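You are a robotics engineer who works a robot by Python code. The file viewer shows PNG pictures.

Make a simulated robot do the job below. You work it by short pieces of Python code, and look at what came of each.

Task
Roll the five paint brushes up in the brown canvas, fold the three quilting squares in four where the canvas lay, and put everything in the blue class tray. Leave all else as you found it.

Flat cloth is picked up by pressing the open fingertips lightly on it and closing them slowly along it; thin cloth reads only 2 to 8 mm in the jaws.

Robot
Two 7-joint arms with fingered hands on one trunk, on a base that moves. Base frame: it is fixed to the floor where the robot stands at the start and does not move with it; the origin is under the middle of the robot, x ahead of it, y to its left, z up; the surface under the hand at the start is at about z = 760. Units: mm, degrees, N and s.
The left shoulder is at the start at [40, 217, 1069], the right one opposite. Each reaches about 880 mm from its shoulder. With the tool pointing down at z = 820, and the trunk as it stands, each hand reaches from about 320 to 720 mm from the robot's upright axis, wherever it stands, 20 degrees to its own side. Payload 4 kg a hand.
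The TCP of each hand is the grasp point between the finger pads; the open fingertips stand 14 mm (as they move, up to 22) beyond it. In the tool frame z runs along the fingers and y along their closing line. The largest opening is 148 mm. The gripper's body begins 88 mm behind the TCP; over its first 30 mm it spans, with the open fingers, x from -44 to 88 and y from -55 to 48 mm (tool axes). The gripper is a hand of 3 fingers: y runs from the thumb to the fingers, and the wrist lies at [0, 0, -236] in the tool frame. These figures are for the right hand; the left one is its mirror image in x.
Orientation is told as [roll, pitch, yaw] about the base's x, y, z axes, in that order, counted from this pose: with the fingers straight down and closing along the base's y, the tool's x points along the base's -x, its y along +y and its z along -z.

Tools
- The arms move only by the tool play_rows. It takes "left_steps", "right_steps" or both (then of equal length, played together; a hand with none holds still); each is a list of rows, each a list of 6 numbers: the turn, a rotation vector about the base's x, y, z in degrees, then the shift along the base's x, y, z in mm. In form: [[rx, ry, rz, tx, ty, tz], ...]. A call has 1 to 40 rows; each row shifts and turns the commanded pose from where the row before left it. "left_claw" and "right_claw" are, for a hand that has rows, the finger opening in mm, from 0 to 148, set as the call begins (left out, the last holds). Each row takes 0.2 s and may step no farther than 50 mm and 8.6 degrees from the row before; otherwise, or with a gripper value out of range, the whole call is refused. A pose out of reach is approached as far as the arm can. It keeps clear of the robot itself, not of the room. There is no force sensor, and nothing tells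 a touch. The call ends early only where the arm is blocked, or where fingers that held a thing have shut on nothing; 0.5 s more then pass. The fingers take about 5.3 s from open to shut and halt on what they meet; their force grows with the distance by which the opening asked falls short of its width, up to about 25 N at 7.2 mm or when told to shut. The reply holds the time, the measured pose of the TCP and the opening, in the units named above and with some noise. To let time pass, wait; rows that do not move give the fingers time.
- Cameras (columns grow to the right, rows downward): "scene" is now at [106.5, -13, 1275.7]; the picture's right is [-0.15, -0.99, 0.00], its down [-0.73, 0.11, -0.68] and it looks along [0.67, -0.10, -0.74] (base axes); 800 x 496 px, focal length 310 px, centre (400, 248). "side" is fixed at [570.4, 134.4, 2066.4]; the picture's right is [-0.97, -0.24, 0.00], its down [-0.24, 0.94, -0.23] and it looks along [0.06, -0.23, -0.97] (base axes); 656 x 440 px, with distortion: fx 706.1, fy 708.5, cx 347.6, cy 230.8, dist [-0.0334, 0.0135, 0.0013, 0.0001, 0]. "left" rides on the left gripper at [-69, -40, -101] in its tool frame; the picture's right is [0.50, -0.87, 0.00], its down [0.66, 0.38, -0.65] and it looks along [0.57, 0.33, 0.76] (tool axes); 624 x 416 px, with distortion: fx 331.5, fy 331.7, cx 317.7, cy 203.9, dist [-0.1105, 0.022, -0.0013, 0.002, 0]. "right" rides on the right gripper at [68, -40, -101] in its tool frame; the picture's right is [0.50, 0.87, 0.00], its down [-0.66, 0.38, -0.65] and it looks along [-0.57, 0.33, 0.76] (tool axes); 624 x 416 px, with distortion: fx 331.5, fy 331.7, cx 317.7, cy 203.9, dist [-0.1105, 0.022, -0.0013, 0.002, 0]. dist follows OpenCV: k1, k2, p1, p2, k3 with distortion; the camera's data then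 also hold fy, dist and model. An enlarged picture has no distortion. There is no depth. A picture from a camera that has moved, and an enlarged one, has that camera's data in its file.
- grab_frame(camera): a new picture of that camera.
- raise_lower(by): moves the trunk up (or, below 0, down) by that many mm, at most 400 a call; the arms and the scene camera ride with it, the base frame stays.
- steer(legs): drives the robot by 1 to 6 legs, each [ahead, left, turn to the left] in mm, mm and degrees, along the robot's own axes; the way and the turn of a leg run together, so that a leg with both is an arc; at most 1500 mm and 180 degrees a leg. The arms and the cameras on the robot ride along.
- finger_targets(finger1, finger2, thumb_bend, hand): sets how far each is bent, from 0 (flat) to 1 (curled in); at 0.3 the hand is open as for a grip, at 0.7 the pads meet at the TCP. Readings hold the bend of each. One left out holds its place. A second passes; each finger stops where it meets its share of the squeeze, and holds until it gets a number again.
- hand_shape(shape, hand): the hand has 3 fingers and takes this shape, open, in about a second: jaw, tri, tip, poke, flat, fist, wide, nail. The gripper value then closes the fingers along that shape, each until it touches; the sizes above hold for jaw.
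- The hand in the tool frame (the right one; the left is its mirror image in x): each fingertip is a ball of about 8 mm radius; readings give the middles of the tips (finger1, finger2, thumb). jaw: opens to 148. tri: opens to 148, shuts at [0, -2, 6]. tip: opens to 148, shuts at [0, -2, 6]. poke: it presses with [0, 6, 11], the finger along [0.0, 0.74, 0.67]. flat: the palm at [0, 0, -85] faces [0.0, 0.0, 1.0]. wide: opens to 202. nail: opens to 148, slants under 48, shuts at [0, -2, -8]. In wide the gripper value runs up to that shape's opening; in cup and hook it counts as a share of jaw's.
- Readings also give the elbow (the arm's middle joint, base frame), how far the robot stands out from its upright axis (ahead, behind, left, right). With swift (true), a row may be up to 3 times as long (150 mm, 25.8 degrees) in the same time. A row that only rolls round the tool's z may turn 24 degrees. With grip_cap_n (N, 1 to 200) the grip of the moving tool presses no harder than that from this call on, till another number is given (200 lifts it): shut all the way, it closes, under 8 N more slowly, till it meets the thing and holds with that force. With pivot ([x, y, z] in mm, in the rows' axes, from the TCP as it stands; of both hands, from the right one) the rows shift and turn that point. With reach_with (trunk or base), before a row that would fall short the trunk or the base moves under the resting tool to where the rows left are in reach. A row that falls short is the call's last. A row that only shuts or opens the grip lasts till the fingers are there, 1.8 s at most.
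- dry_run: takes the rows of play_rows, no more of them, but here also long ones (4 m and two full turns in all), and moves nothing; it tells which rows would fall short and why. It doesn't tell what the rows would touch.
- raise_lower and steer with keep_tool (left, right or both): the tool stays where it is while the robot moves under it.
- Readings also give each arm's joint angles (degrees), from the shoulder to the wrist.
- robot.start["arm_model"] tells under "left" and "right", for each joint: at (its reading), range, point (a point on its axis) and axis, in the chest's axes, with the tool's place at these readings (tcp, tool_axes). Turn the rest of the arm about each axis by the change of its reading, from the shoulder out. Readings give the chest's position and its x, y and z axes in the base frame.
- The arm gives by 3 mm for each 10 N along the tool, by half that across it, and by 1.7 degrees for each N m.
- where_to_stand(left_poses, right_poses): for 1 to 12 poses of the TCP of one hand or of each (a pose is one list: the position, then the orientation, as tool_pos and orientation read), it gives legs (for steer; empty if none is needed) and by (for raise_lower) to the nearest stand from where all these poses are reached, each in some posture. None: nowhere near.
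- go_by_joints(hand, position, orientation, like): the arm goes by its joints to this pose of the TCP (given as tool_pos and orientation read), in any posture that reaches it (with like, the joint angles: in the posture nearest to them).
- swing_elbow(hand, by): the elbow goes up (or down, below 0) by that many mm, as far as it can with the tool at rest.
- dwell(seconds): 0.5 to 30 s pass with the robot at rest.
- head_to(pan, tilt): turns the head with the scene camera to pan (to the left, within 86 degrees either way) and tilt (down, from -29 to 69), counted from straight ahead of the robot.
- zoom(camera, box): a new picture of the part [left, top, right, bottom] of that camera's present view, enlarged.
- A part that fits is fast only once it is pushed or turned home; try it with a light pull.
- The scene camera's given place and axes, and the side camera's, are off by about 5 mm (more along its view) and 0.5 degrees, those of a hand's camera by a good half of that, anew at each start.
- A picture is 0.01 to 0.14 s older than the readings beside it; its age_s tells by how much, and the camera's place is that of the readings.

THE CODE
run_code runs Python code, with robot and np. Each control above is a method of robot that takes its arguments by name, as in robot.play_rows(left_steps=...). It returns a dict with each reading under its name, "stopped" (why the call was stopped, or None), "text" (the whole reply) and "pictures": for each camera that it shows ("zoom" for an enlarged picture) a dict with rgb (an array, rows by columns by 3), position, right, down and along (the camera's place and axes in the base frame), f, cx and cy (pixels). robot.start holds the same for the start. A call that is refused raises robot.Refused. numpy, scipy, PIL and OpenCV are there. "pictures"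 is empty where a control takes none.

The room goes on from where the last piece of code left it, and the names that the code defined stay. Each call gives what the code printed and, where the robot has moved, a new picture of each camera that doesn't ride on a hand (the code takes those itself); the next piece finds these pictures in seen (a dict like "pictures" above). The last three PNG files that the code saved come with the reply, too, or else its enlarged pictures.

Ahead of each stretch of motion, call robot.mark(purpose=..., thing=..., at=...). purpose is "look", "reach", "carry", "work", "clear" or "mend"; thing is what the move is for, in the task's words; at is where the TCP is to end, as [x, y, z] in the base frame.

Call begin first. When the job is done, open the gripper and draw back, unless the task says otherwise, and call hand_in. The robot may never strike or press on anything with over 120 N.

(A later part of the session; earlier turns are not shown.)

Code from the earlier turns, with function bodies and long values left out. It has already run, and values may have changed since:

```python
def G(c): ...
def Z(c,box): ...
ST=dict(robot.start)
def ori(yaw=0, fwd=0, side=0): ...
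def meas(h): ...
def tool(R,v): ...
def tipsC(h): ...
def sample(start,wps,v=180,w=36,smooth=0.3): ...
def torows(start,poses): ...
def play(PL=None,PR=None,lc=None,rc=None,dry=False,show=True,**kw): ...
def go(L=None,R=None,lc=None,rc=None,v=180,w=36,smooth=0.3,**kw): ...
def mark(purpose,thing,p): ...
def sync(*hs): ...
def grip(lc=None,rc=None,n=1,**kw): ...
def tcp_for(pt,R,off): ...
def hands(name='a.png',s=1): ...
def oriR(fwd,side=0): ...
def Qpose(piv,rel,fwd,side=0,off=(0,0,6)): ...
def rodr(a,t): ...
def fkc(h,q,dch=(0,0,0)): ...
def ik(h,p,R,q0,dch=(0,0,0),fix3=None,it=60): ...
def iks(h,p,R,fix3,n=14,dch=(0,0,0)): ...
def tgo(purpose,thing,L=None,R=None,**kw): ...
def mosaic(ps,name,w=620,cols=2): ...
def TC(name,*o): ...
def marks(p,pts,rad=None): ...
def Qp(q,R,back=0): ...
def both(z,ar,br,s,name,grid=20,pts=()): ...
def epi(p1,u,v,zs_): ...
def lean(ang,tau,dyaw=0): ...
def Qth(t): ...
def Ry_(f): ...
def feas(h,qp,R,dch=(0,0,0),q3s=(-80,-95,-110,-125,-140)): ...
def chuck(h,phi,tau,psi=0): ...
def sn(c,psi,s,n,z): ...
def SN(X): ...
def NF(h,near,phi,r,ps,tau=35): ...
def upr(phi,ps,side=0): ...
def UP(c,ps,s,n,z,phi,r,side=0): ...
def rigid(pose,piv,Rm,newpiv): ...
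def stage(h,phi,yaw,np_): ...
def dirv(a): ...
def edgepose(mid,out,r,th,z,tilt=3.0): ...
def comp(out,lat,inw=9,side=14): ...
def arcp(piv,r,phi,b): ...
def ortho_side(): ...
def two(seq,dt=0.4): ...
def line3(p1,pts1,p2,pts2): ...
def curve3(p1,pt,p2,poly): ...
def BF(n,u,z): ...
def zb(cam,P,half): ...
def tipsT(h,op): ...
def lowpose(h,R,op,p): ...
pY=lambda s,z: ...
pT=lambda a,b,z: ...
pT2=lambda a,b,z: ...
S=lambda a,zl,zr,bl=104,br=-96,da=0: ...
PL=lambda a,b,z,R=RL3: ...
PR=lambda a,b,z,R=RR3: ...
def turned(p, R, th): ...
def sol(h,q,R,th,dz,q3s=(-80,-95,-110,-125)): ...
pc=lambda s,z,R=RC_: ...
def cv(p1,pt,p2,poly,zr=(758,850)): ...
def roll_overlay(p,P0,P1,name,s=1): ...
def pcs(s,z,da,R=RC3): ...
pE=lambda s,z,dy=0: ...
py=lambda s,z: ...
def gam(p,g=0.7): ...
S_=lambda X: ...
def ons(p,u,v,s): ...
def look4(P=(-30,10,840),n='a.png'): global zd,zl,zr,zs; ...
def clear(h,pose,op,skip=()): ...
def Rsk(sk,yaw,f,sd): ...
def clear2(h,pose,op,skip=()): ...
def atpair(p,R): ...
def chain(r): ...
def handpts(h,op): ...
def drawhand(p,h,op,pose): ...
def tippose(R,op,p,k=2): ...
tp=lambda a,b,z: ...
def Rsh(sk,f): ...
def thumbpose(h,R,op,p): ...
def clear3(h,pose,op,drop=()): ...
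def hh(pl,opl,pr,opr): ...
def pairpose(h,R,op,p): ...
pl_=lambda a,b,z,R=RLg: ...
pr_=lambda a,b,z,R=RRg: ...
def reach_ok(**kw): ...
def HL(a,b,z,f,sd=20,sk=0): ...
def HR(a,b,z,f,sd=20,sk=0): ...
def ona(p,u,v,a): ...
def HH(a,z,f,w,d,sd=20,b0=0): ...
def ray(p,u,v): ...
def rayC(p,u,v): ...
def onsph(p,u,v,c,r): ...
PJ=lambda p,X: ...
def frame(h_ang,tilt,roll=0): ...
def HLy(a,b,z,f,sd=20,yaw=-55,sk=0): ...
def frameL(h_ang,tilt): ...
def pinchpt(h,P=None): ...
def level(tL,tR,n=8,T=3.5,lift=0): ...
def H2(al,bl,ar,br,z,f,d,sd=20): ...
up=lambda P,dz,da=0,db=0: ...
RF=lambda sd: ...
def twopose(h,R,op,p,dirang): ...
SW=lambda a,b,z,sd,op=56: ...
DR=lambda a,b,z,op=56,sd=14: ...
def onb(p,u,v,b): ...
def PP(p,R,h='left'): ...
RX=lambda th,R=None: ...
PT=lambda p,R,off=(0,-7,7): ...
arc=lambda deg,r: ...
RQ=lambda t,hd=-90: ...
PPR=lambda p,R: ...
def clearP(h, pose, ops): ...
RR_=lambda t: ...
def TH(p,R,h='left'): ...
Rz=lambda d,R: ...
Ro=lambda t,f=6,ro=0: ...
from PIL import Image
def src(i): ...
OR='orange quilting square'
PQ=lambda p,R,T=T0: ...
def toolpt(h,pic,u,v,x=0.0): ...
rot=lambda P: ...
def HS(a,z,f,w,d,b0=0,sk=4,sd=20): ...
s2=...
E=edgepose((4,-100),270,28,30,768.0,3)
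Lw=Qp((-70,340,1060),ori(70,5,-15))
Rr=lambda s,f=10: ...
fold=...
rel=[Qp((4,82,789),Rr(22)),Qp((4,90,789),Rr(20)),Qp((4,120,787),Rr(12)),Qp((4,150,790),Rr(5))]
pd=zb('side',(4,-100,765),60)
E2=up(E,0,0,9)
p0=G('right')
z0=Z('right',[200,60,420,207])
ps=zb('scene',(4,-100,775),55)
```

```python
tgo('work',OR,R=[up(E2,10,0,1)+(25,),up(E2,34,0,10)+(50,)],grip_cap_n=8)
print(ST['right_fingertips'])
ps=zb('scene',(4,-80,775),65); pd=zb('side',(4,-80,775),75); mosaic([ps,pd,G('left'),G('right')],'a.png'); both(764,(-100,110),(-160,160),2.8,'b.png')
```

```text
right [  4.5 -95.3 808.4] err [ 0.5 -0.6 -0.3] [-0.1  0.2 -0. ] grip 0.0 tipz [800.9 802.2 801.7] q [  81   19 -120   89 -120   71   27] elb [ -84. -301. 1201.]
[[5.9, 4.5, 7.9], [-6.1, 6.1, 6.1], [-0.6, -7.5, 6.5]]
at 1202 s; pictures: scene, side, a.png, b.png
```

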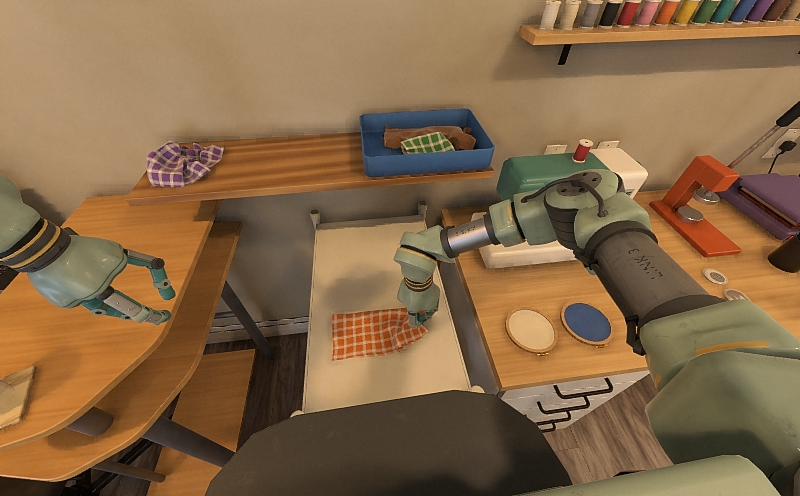

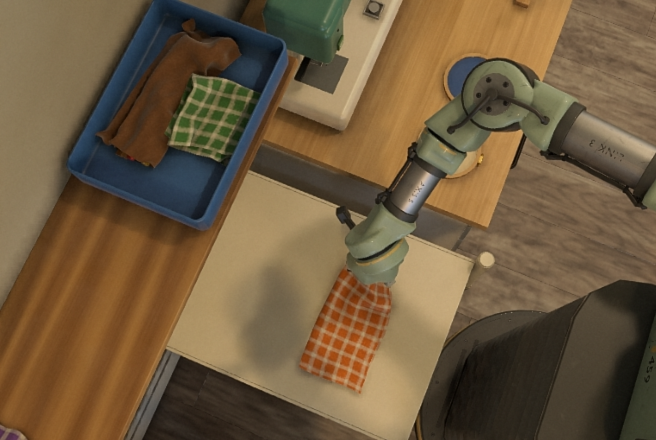

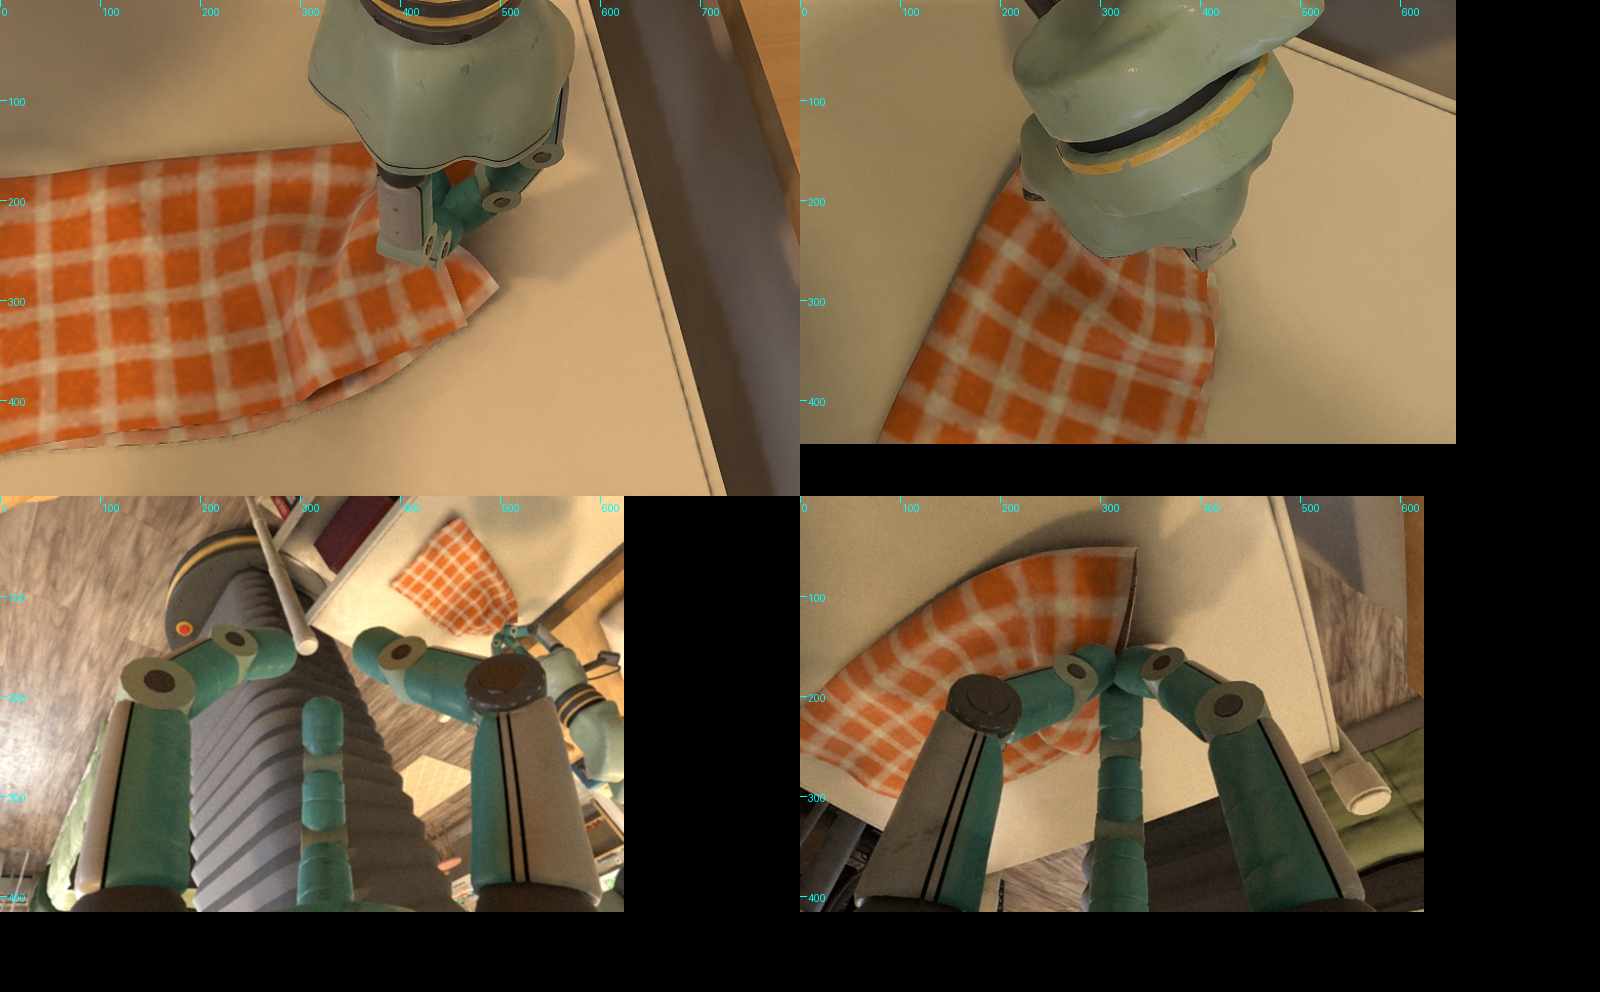

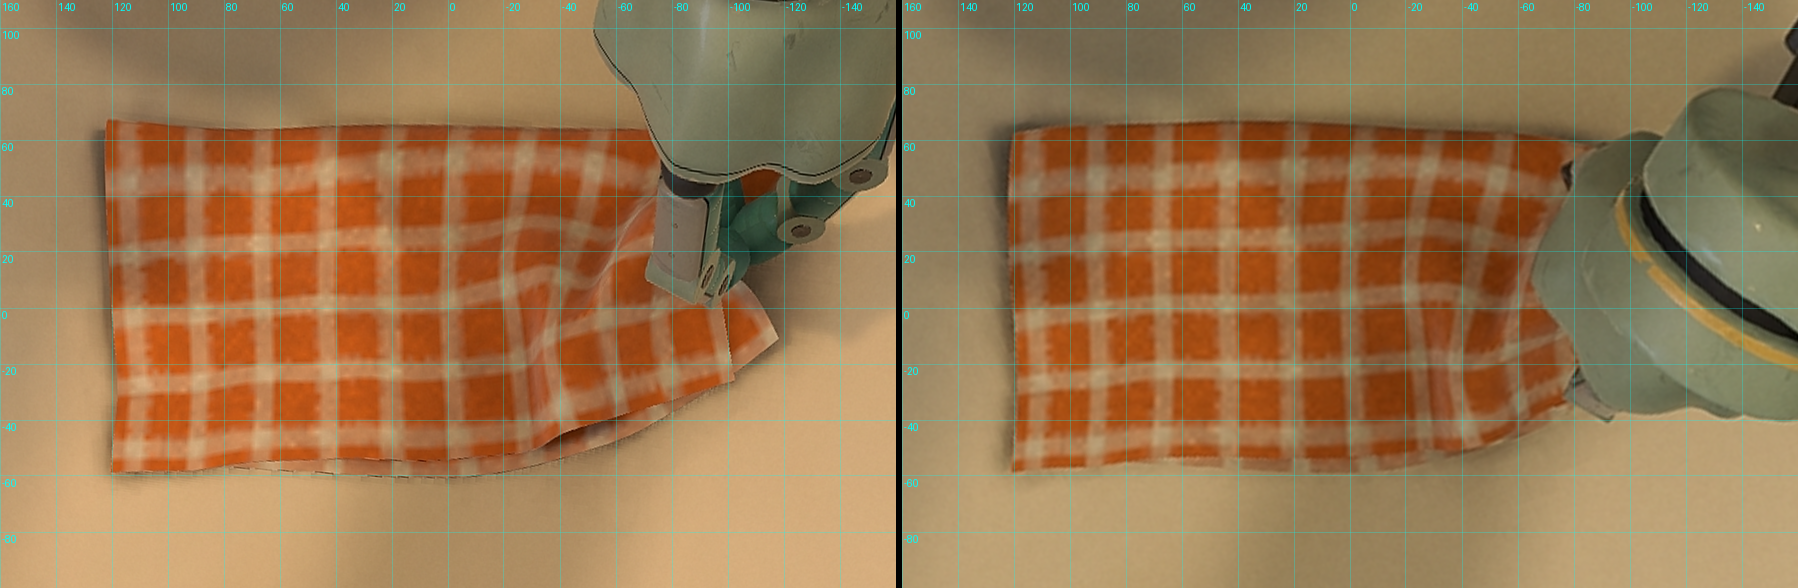

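```python
ps=zb('scene',(0,-100,785),28); zr=Z('right',[270,40,390,170]); zl=Z('left',[450,90,560,163]); zr2=Z('right',[220,190,360,283])
mosaic([ps,zr,zl,zr2],'a.png')
```

```text
at 1202 s; pictures: a.png
```

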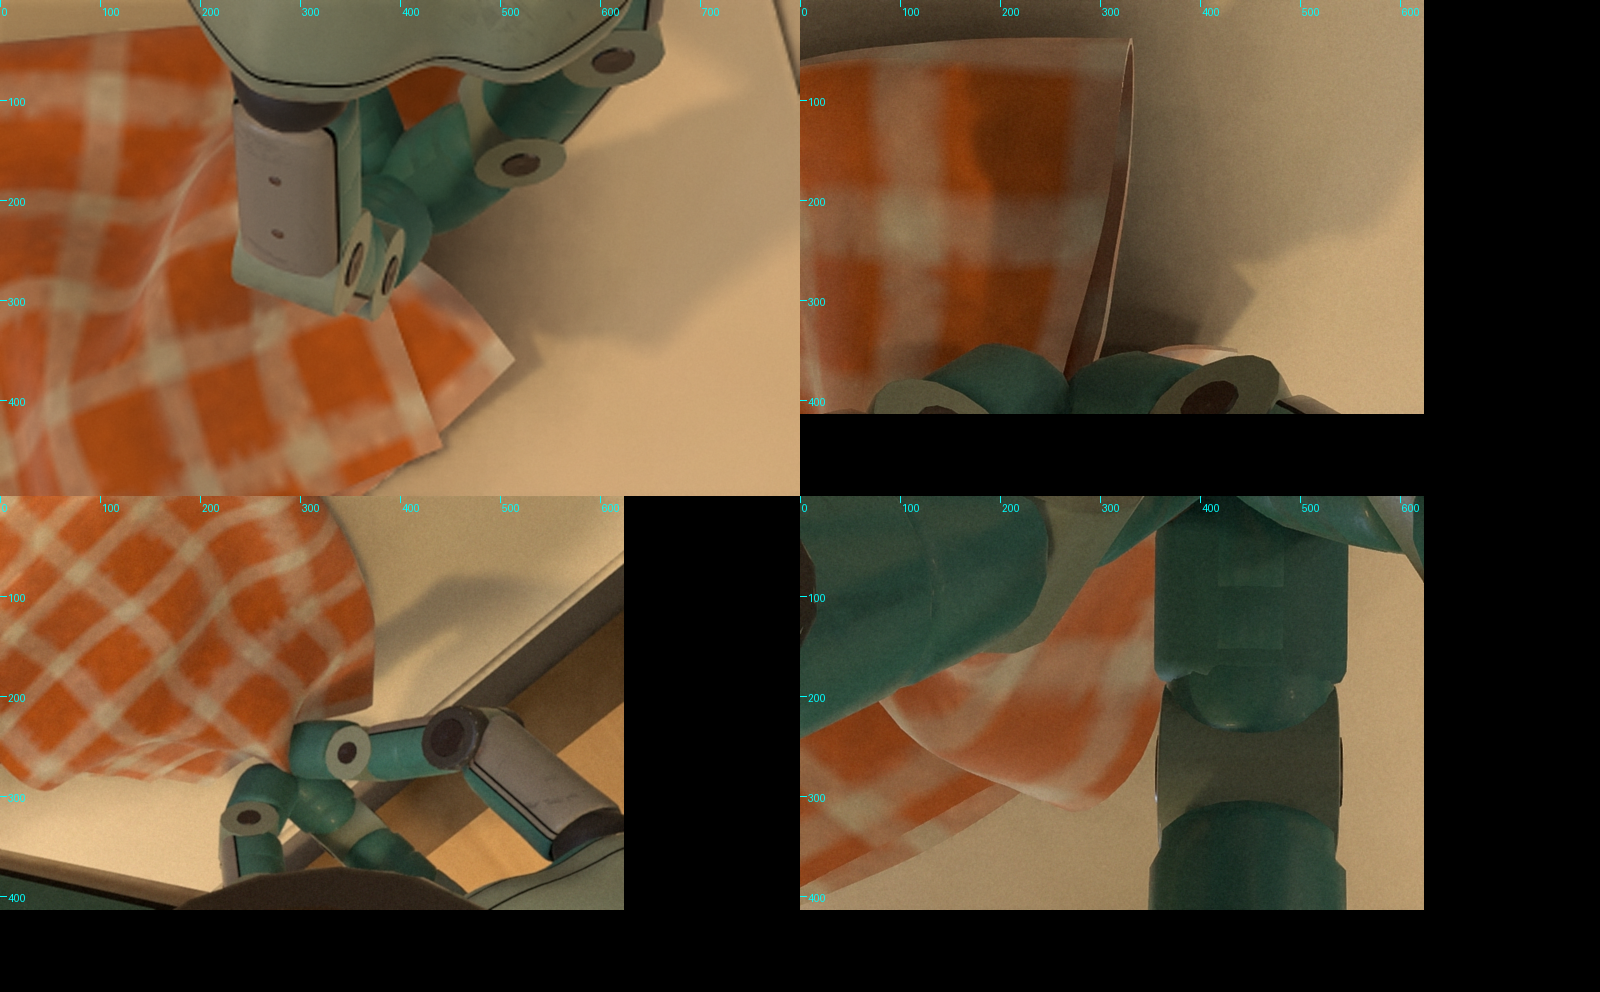

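```python
fold=[Qp((4,-75,828),Rr(6,3))+(80,),Qp((4,-42,844),Rr(14,6))+(90,),Qp((4,-12,846),Rr(21))+(85,)]
tgo('work',OR,R=fold,grip_cap_n=8,smooth=0.35)
print(ST['right_fingertips'])
ps=zb('scene',(4,-10,800),65); pd=zb('side',(4,-10,800),75); mosaic([ps,pd,Z('left',[380,0,560,160]),G('right')],'a.png')
```

```text
right [  3.4 -10.4 851.1] err [ 0.3 -0.6 -0.4] [ 0.1 -0.2  0.1] grip 0.0 tipz [846.3 843.2 844.7] q [  87   -4 -126   83 -125   90   39] elb [ -74. -153. 1233.]
[[5.9, 4.5, 7.9], [-6.1, 6.1, 6.1], [-0.6, -7.5, 6.5]]
at 1205 s; pictures: scene, side, a.png
```

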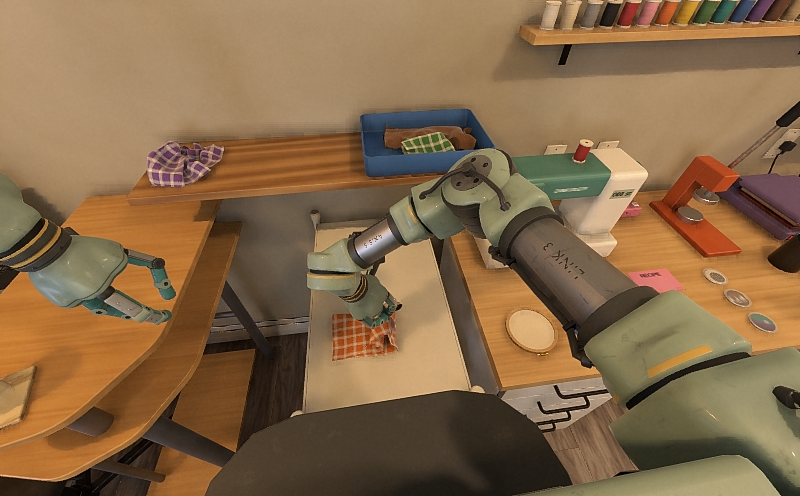

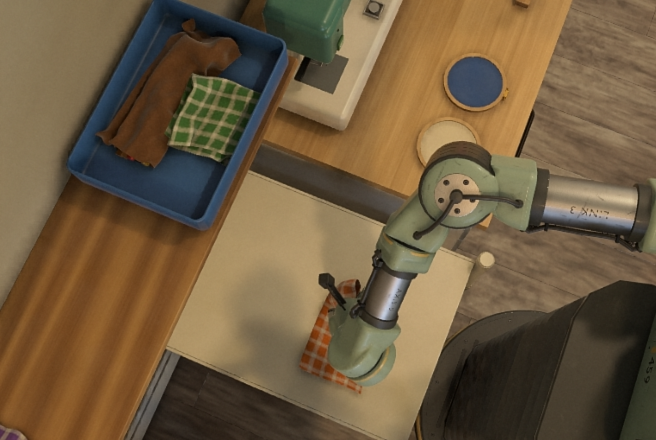

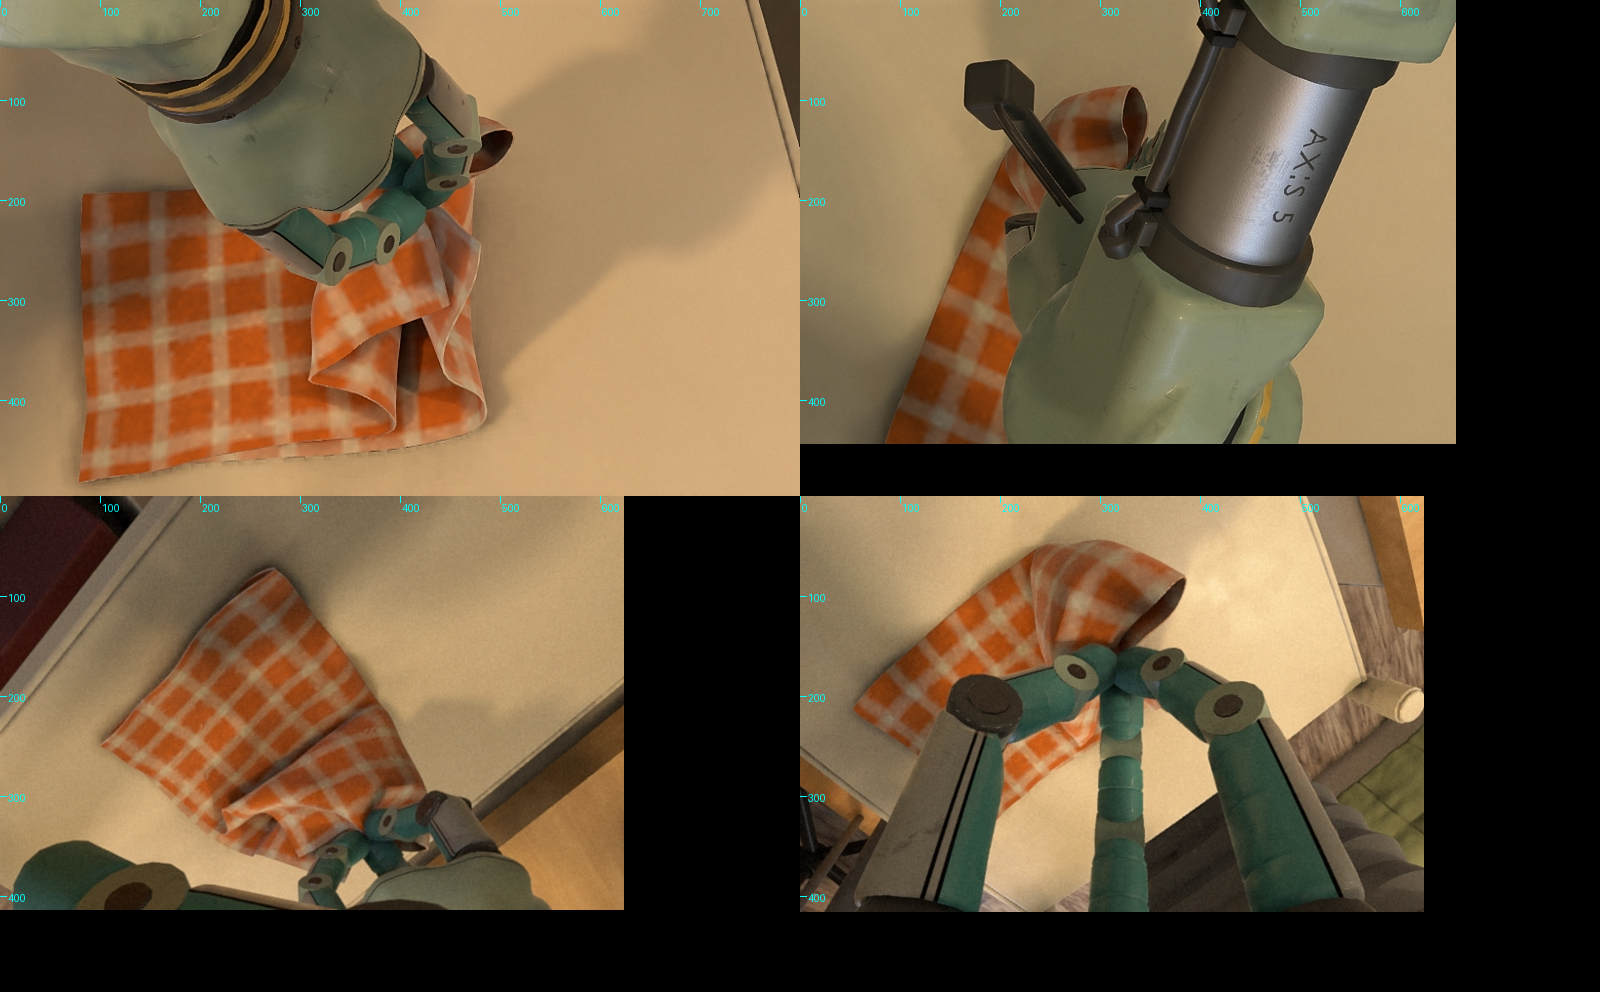

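```python
fold=[Qp((4,18,838),Rr(27))+(70,),Qp((4,43,817),Rr(28))+(70,),Qp((4,60,796),Rr(27))+(60,)]
tgo('work',OR,R=fold,grip_cap_n=8,smooth=0.3)
both(766,(-90,100),(-60,150),4,'a.png'); ps=zb('scene',(4,40,790),60); mosaic([ps,Z('left',[380,0,560,160]),G('right')],'b.png')
```

```text
right [  4.2  62.1 800.8] err [ 1.2 -0.6 -0.5] [-0.2  0.2 -0.2] grip 0.0 tipz [797.  793.  794.2] q [  72  -20 -124   50 -132  101   22] elb [-124.  -56. 1153.]
at 1207 s; pictures: scene, side, a.png, b.png
```

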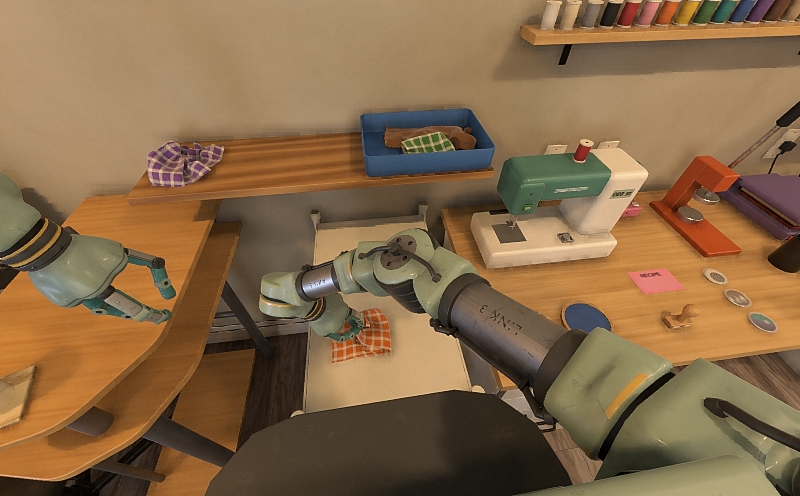

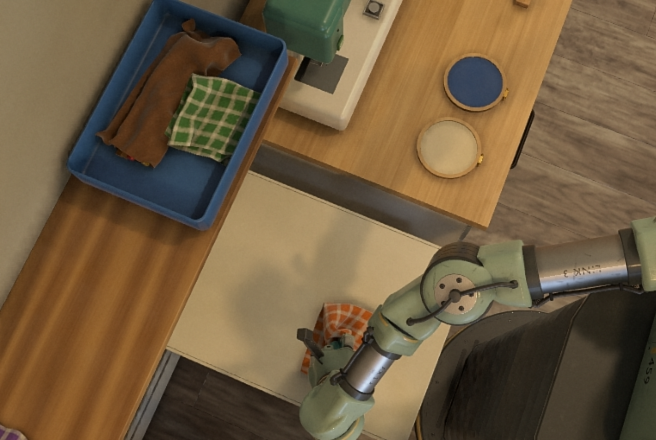

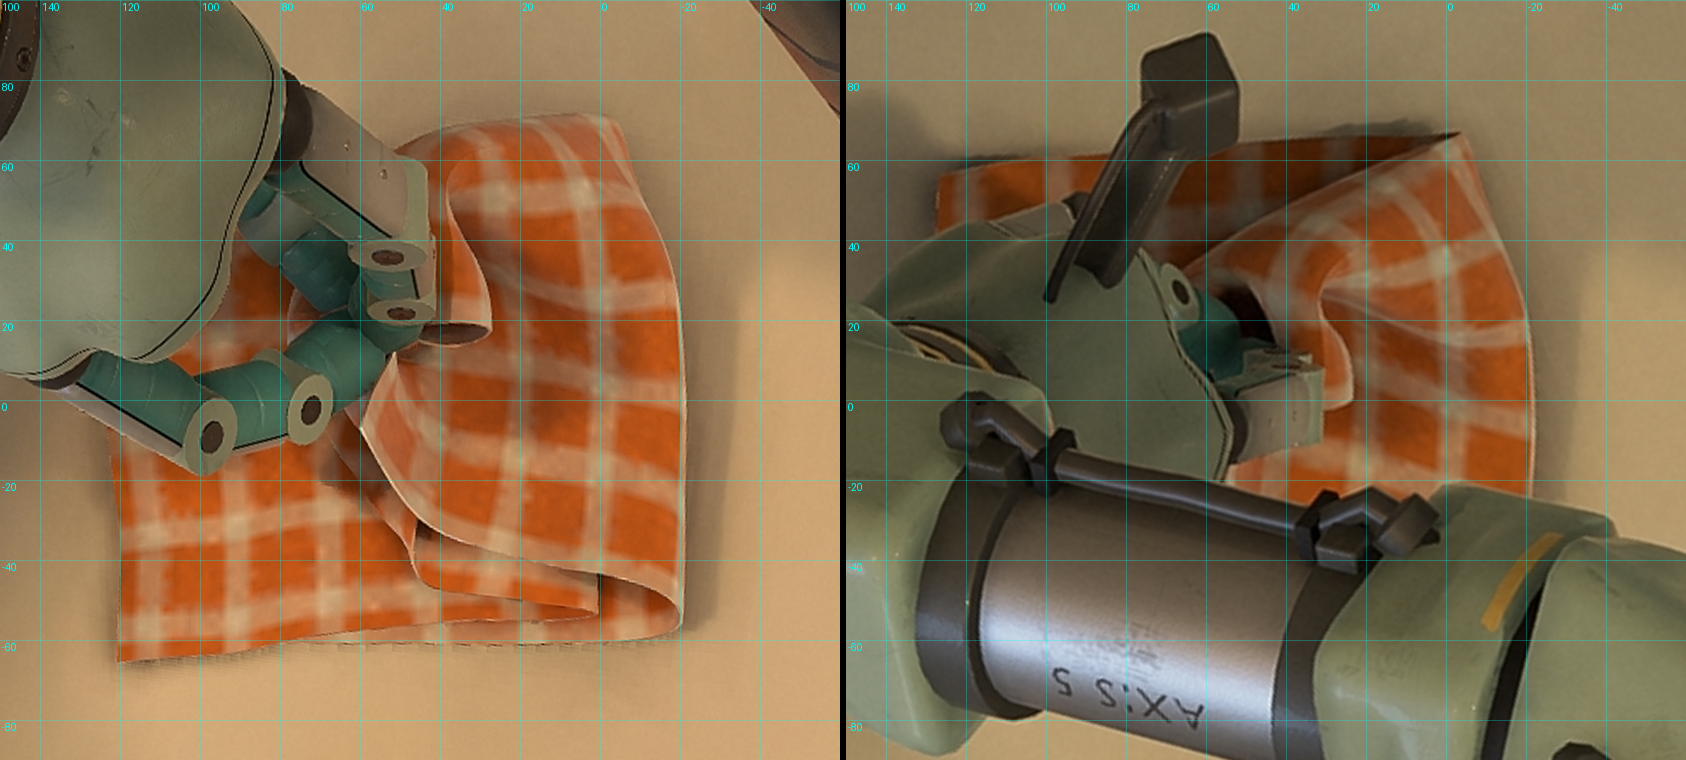

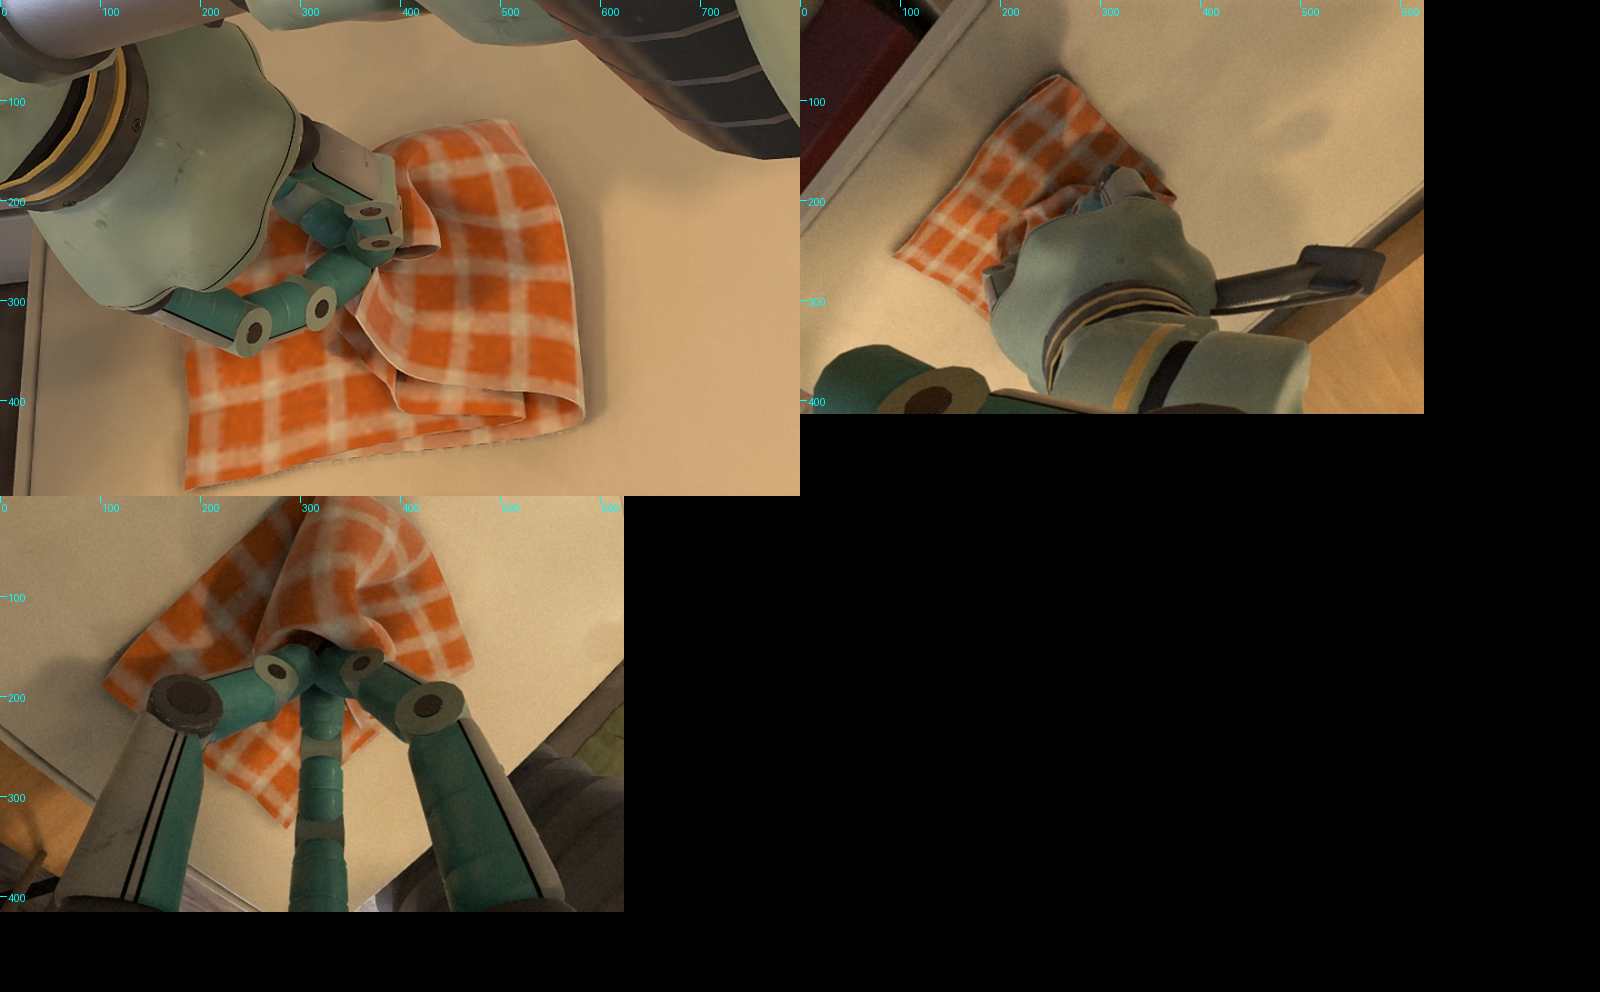

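```python
ps=zb('scene',(0,50,785),32); Image.fromarray(ps['rgb']).resize((1400,868),Image.LANCZOS).save('a.png')
mosaic([Z('left',[420,50,500,115]),Z('right',[200,60,440,220]),Z('right',[200,180,400,330]),zb('side',(10,45,785),35)],'b.png')
```

```text
at 1207 s; pictures: a.png, b.png
```

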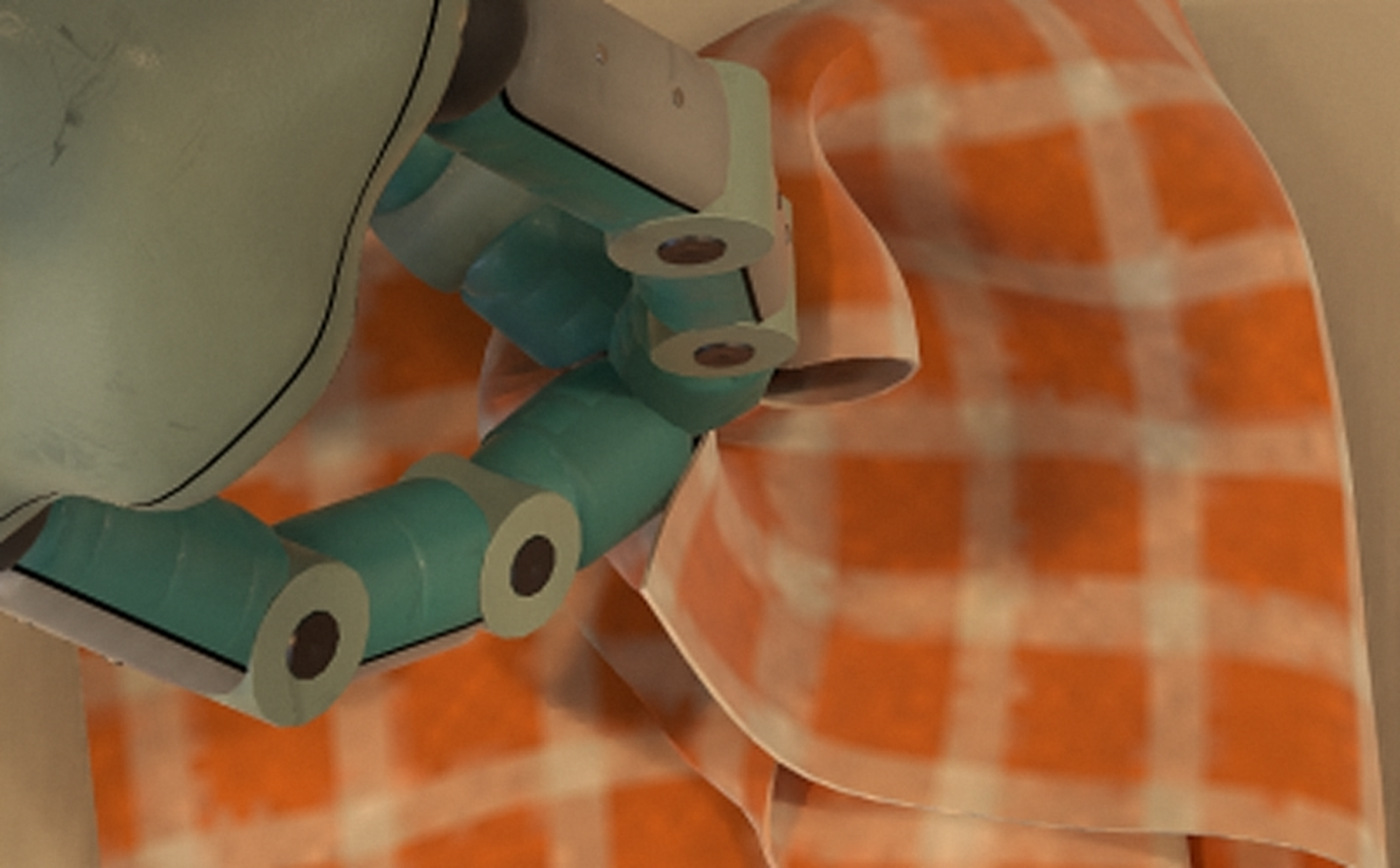

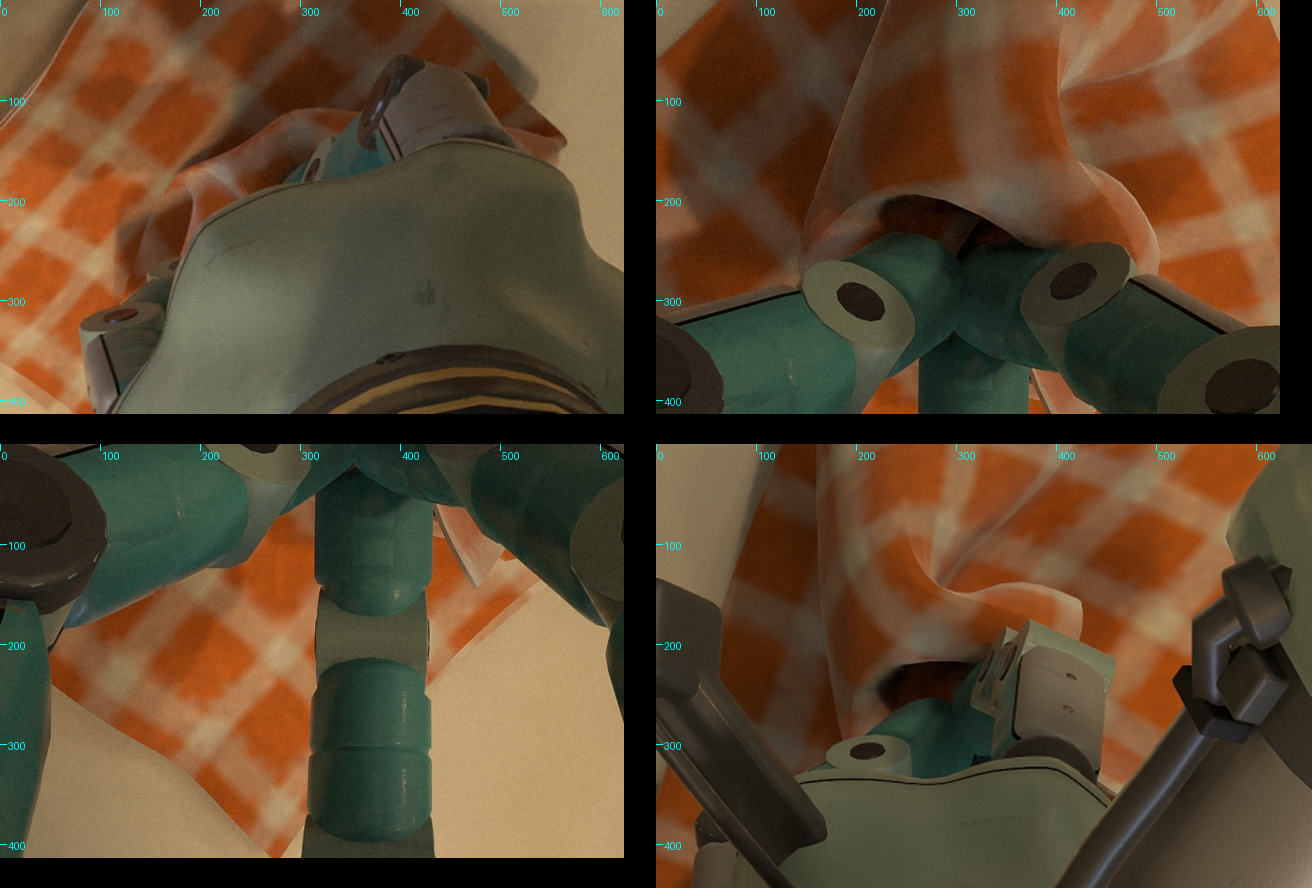

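```python
tgo('work',OR,R=[Qp((6,82,793),Rr(22))+(45,)],grip_cap_n=8,smooth=0.2)
both(766,(-90,100),(-60,150),4,'a.png'); ps=zb('scene',(4,50,790),50); mosaic([ps,Z('left',[380,0,560,160]),G('right')],'b.png')
```

```text
right [  5.3  83.8 798.1] err [ 0.2 -0.5 -0.4] [-0.1  0.2 -0.2] grip 0.0 tipz [793.5 790.3 791.6] q [  72  -20 -120   50 -132   97   24] elb [-123.  -58. 1151.]
at 1208 s; pictures: scene, side, a.png, b.png
```

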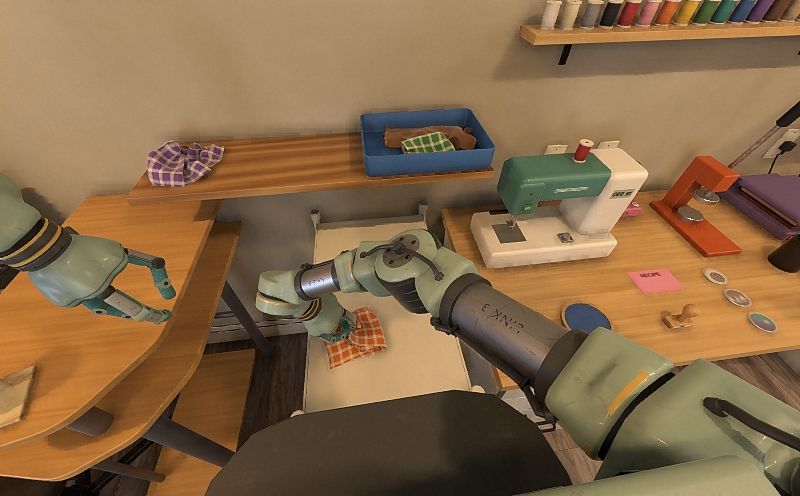

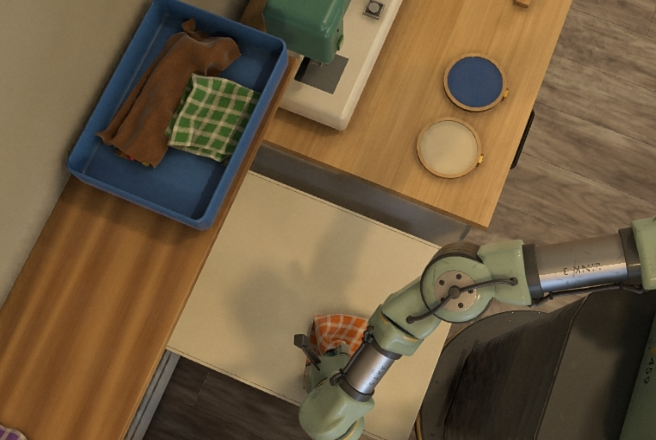

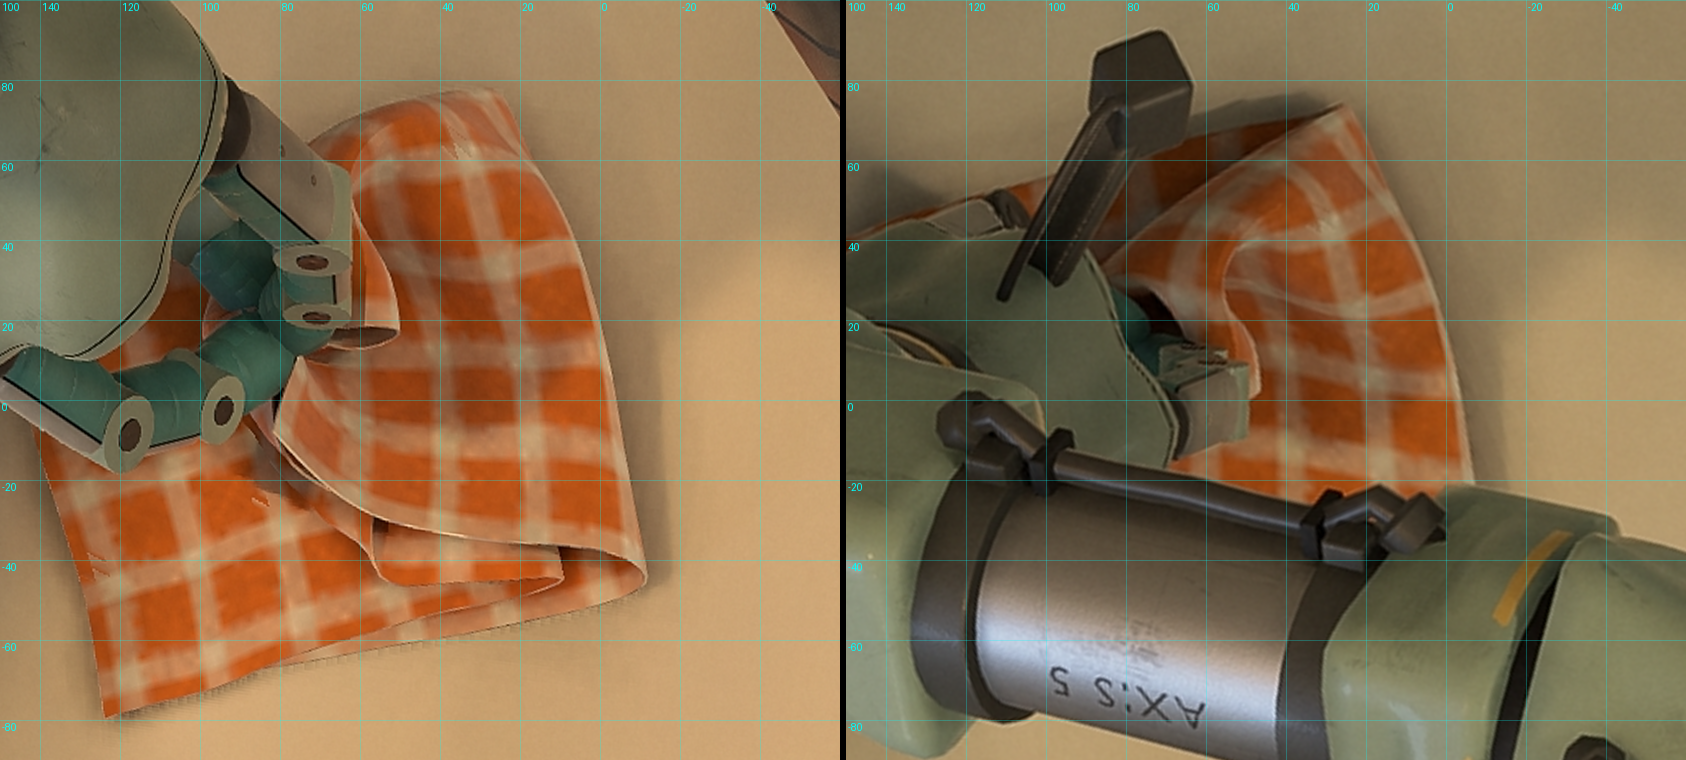

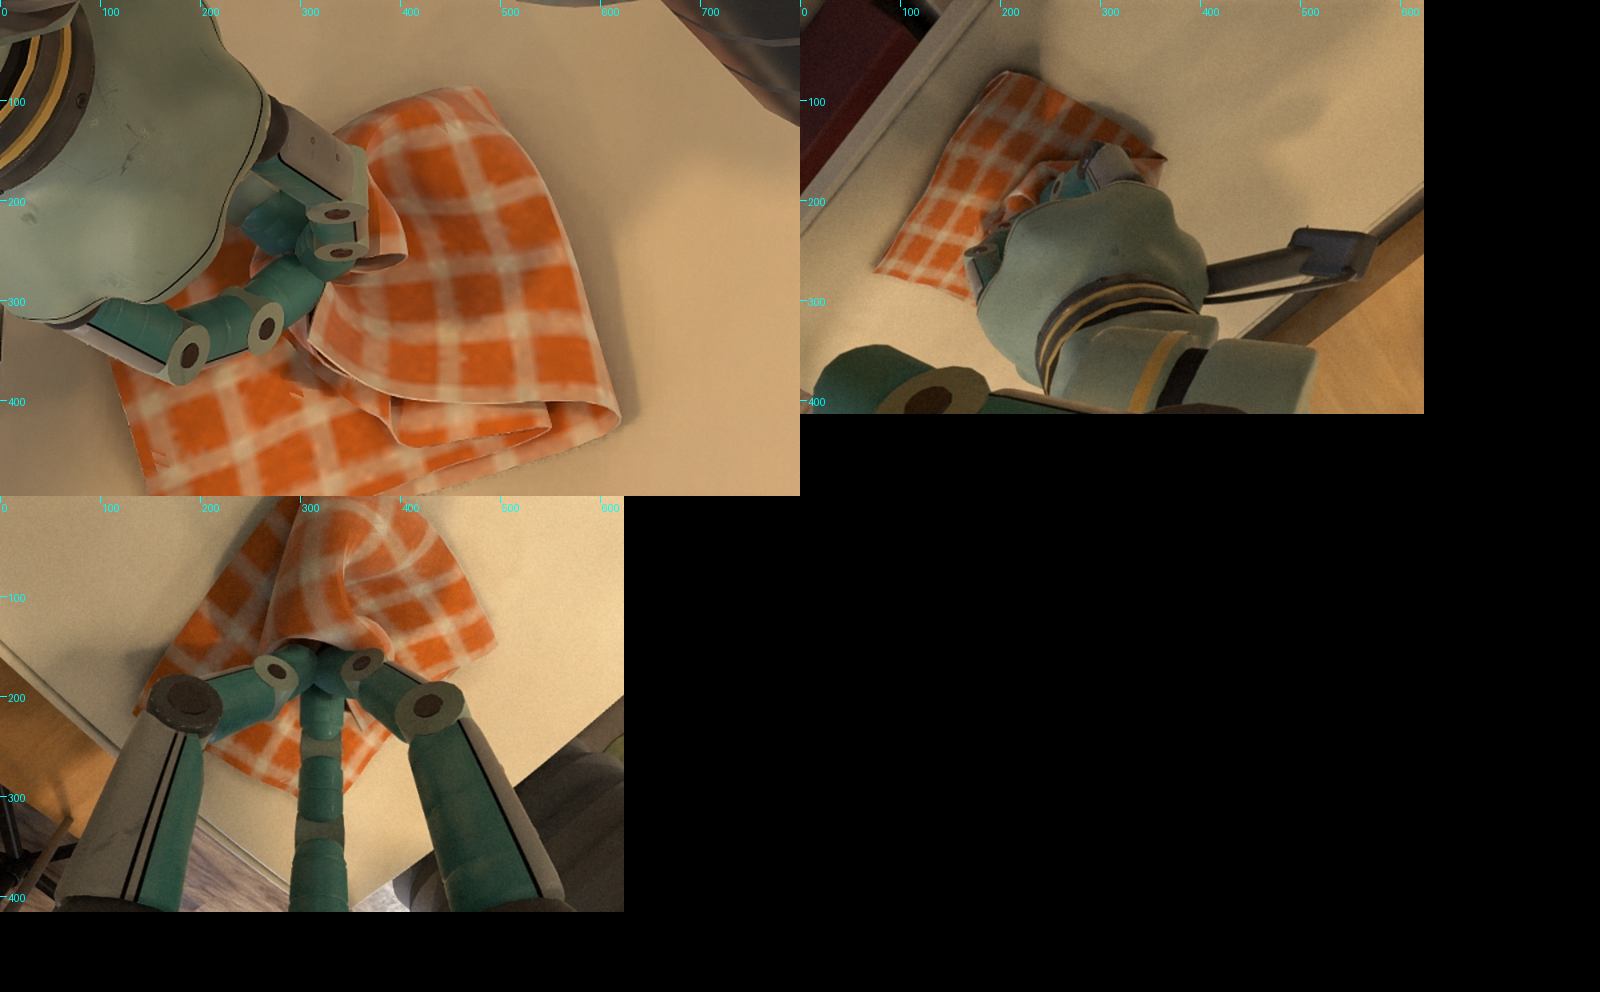

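```python
path=[Qp((3,72,828),Rr(24))+(70,),Qp((2,70,856),Rr(25))+(55,)]
tgo('mend',OR,R=path,grip_cap_n=8,smooth=0.25)
both(766,(-100,100),(-50,170),4,'a.png'); ps=zb('scene',(4,60,800),55); mosaic([ps,Z('left',[360,0,560,160]),G('right')],'b.png')
```

```text
right [  1.6  72.  860.5] err [ 0.5 -0.5 -0.9] [-0.1  0.1  0. ] grip 0.0 tipz [856.4 852.7 854. ] q [  81  -17 -120   62 -130  104   25] elb [-103.  -71. 1202.]
at 1210 s; pictures: scene, side, a.png, b.png
```

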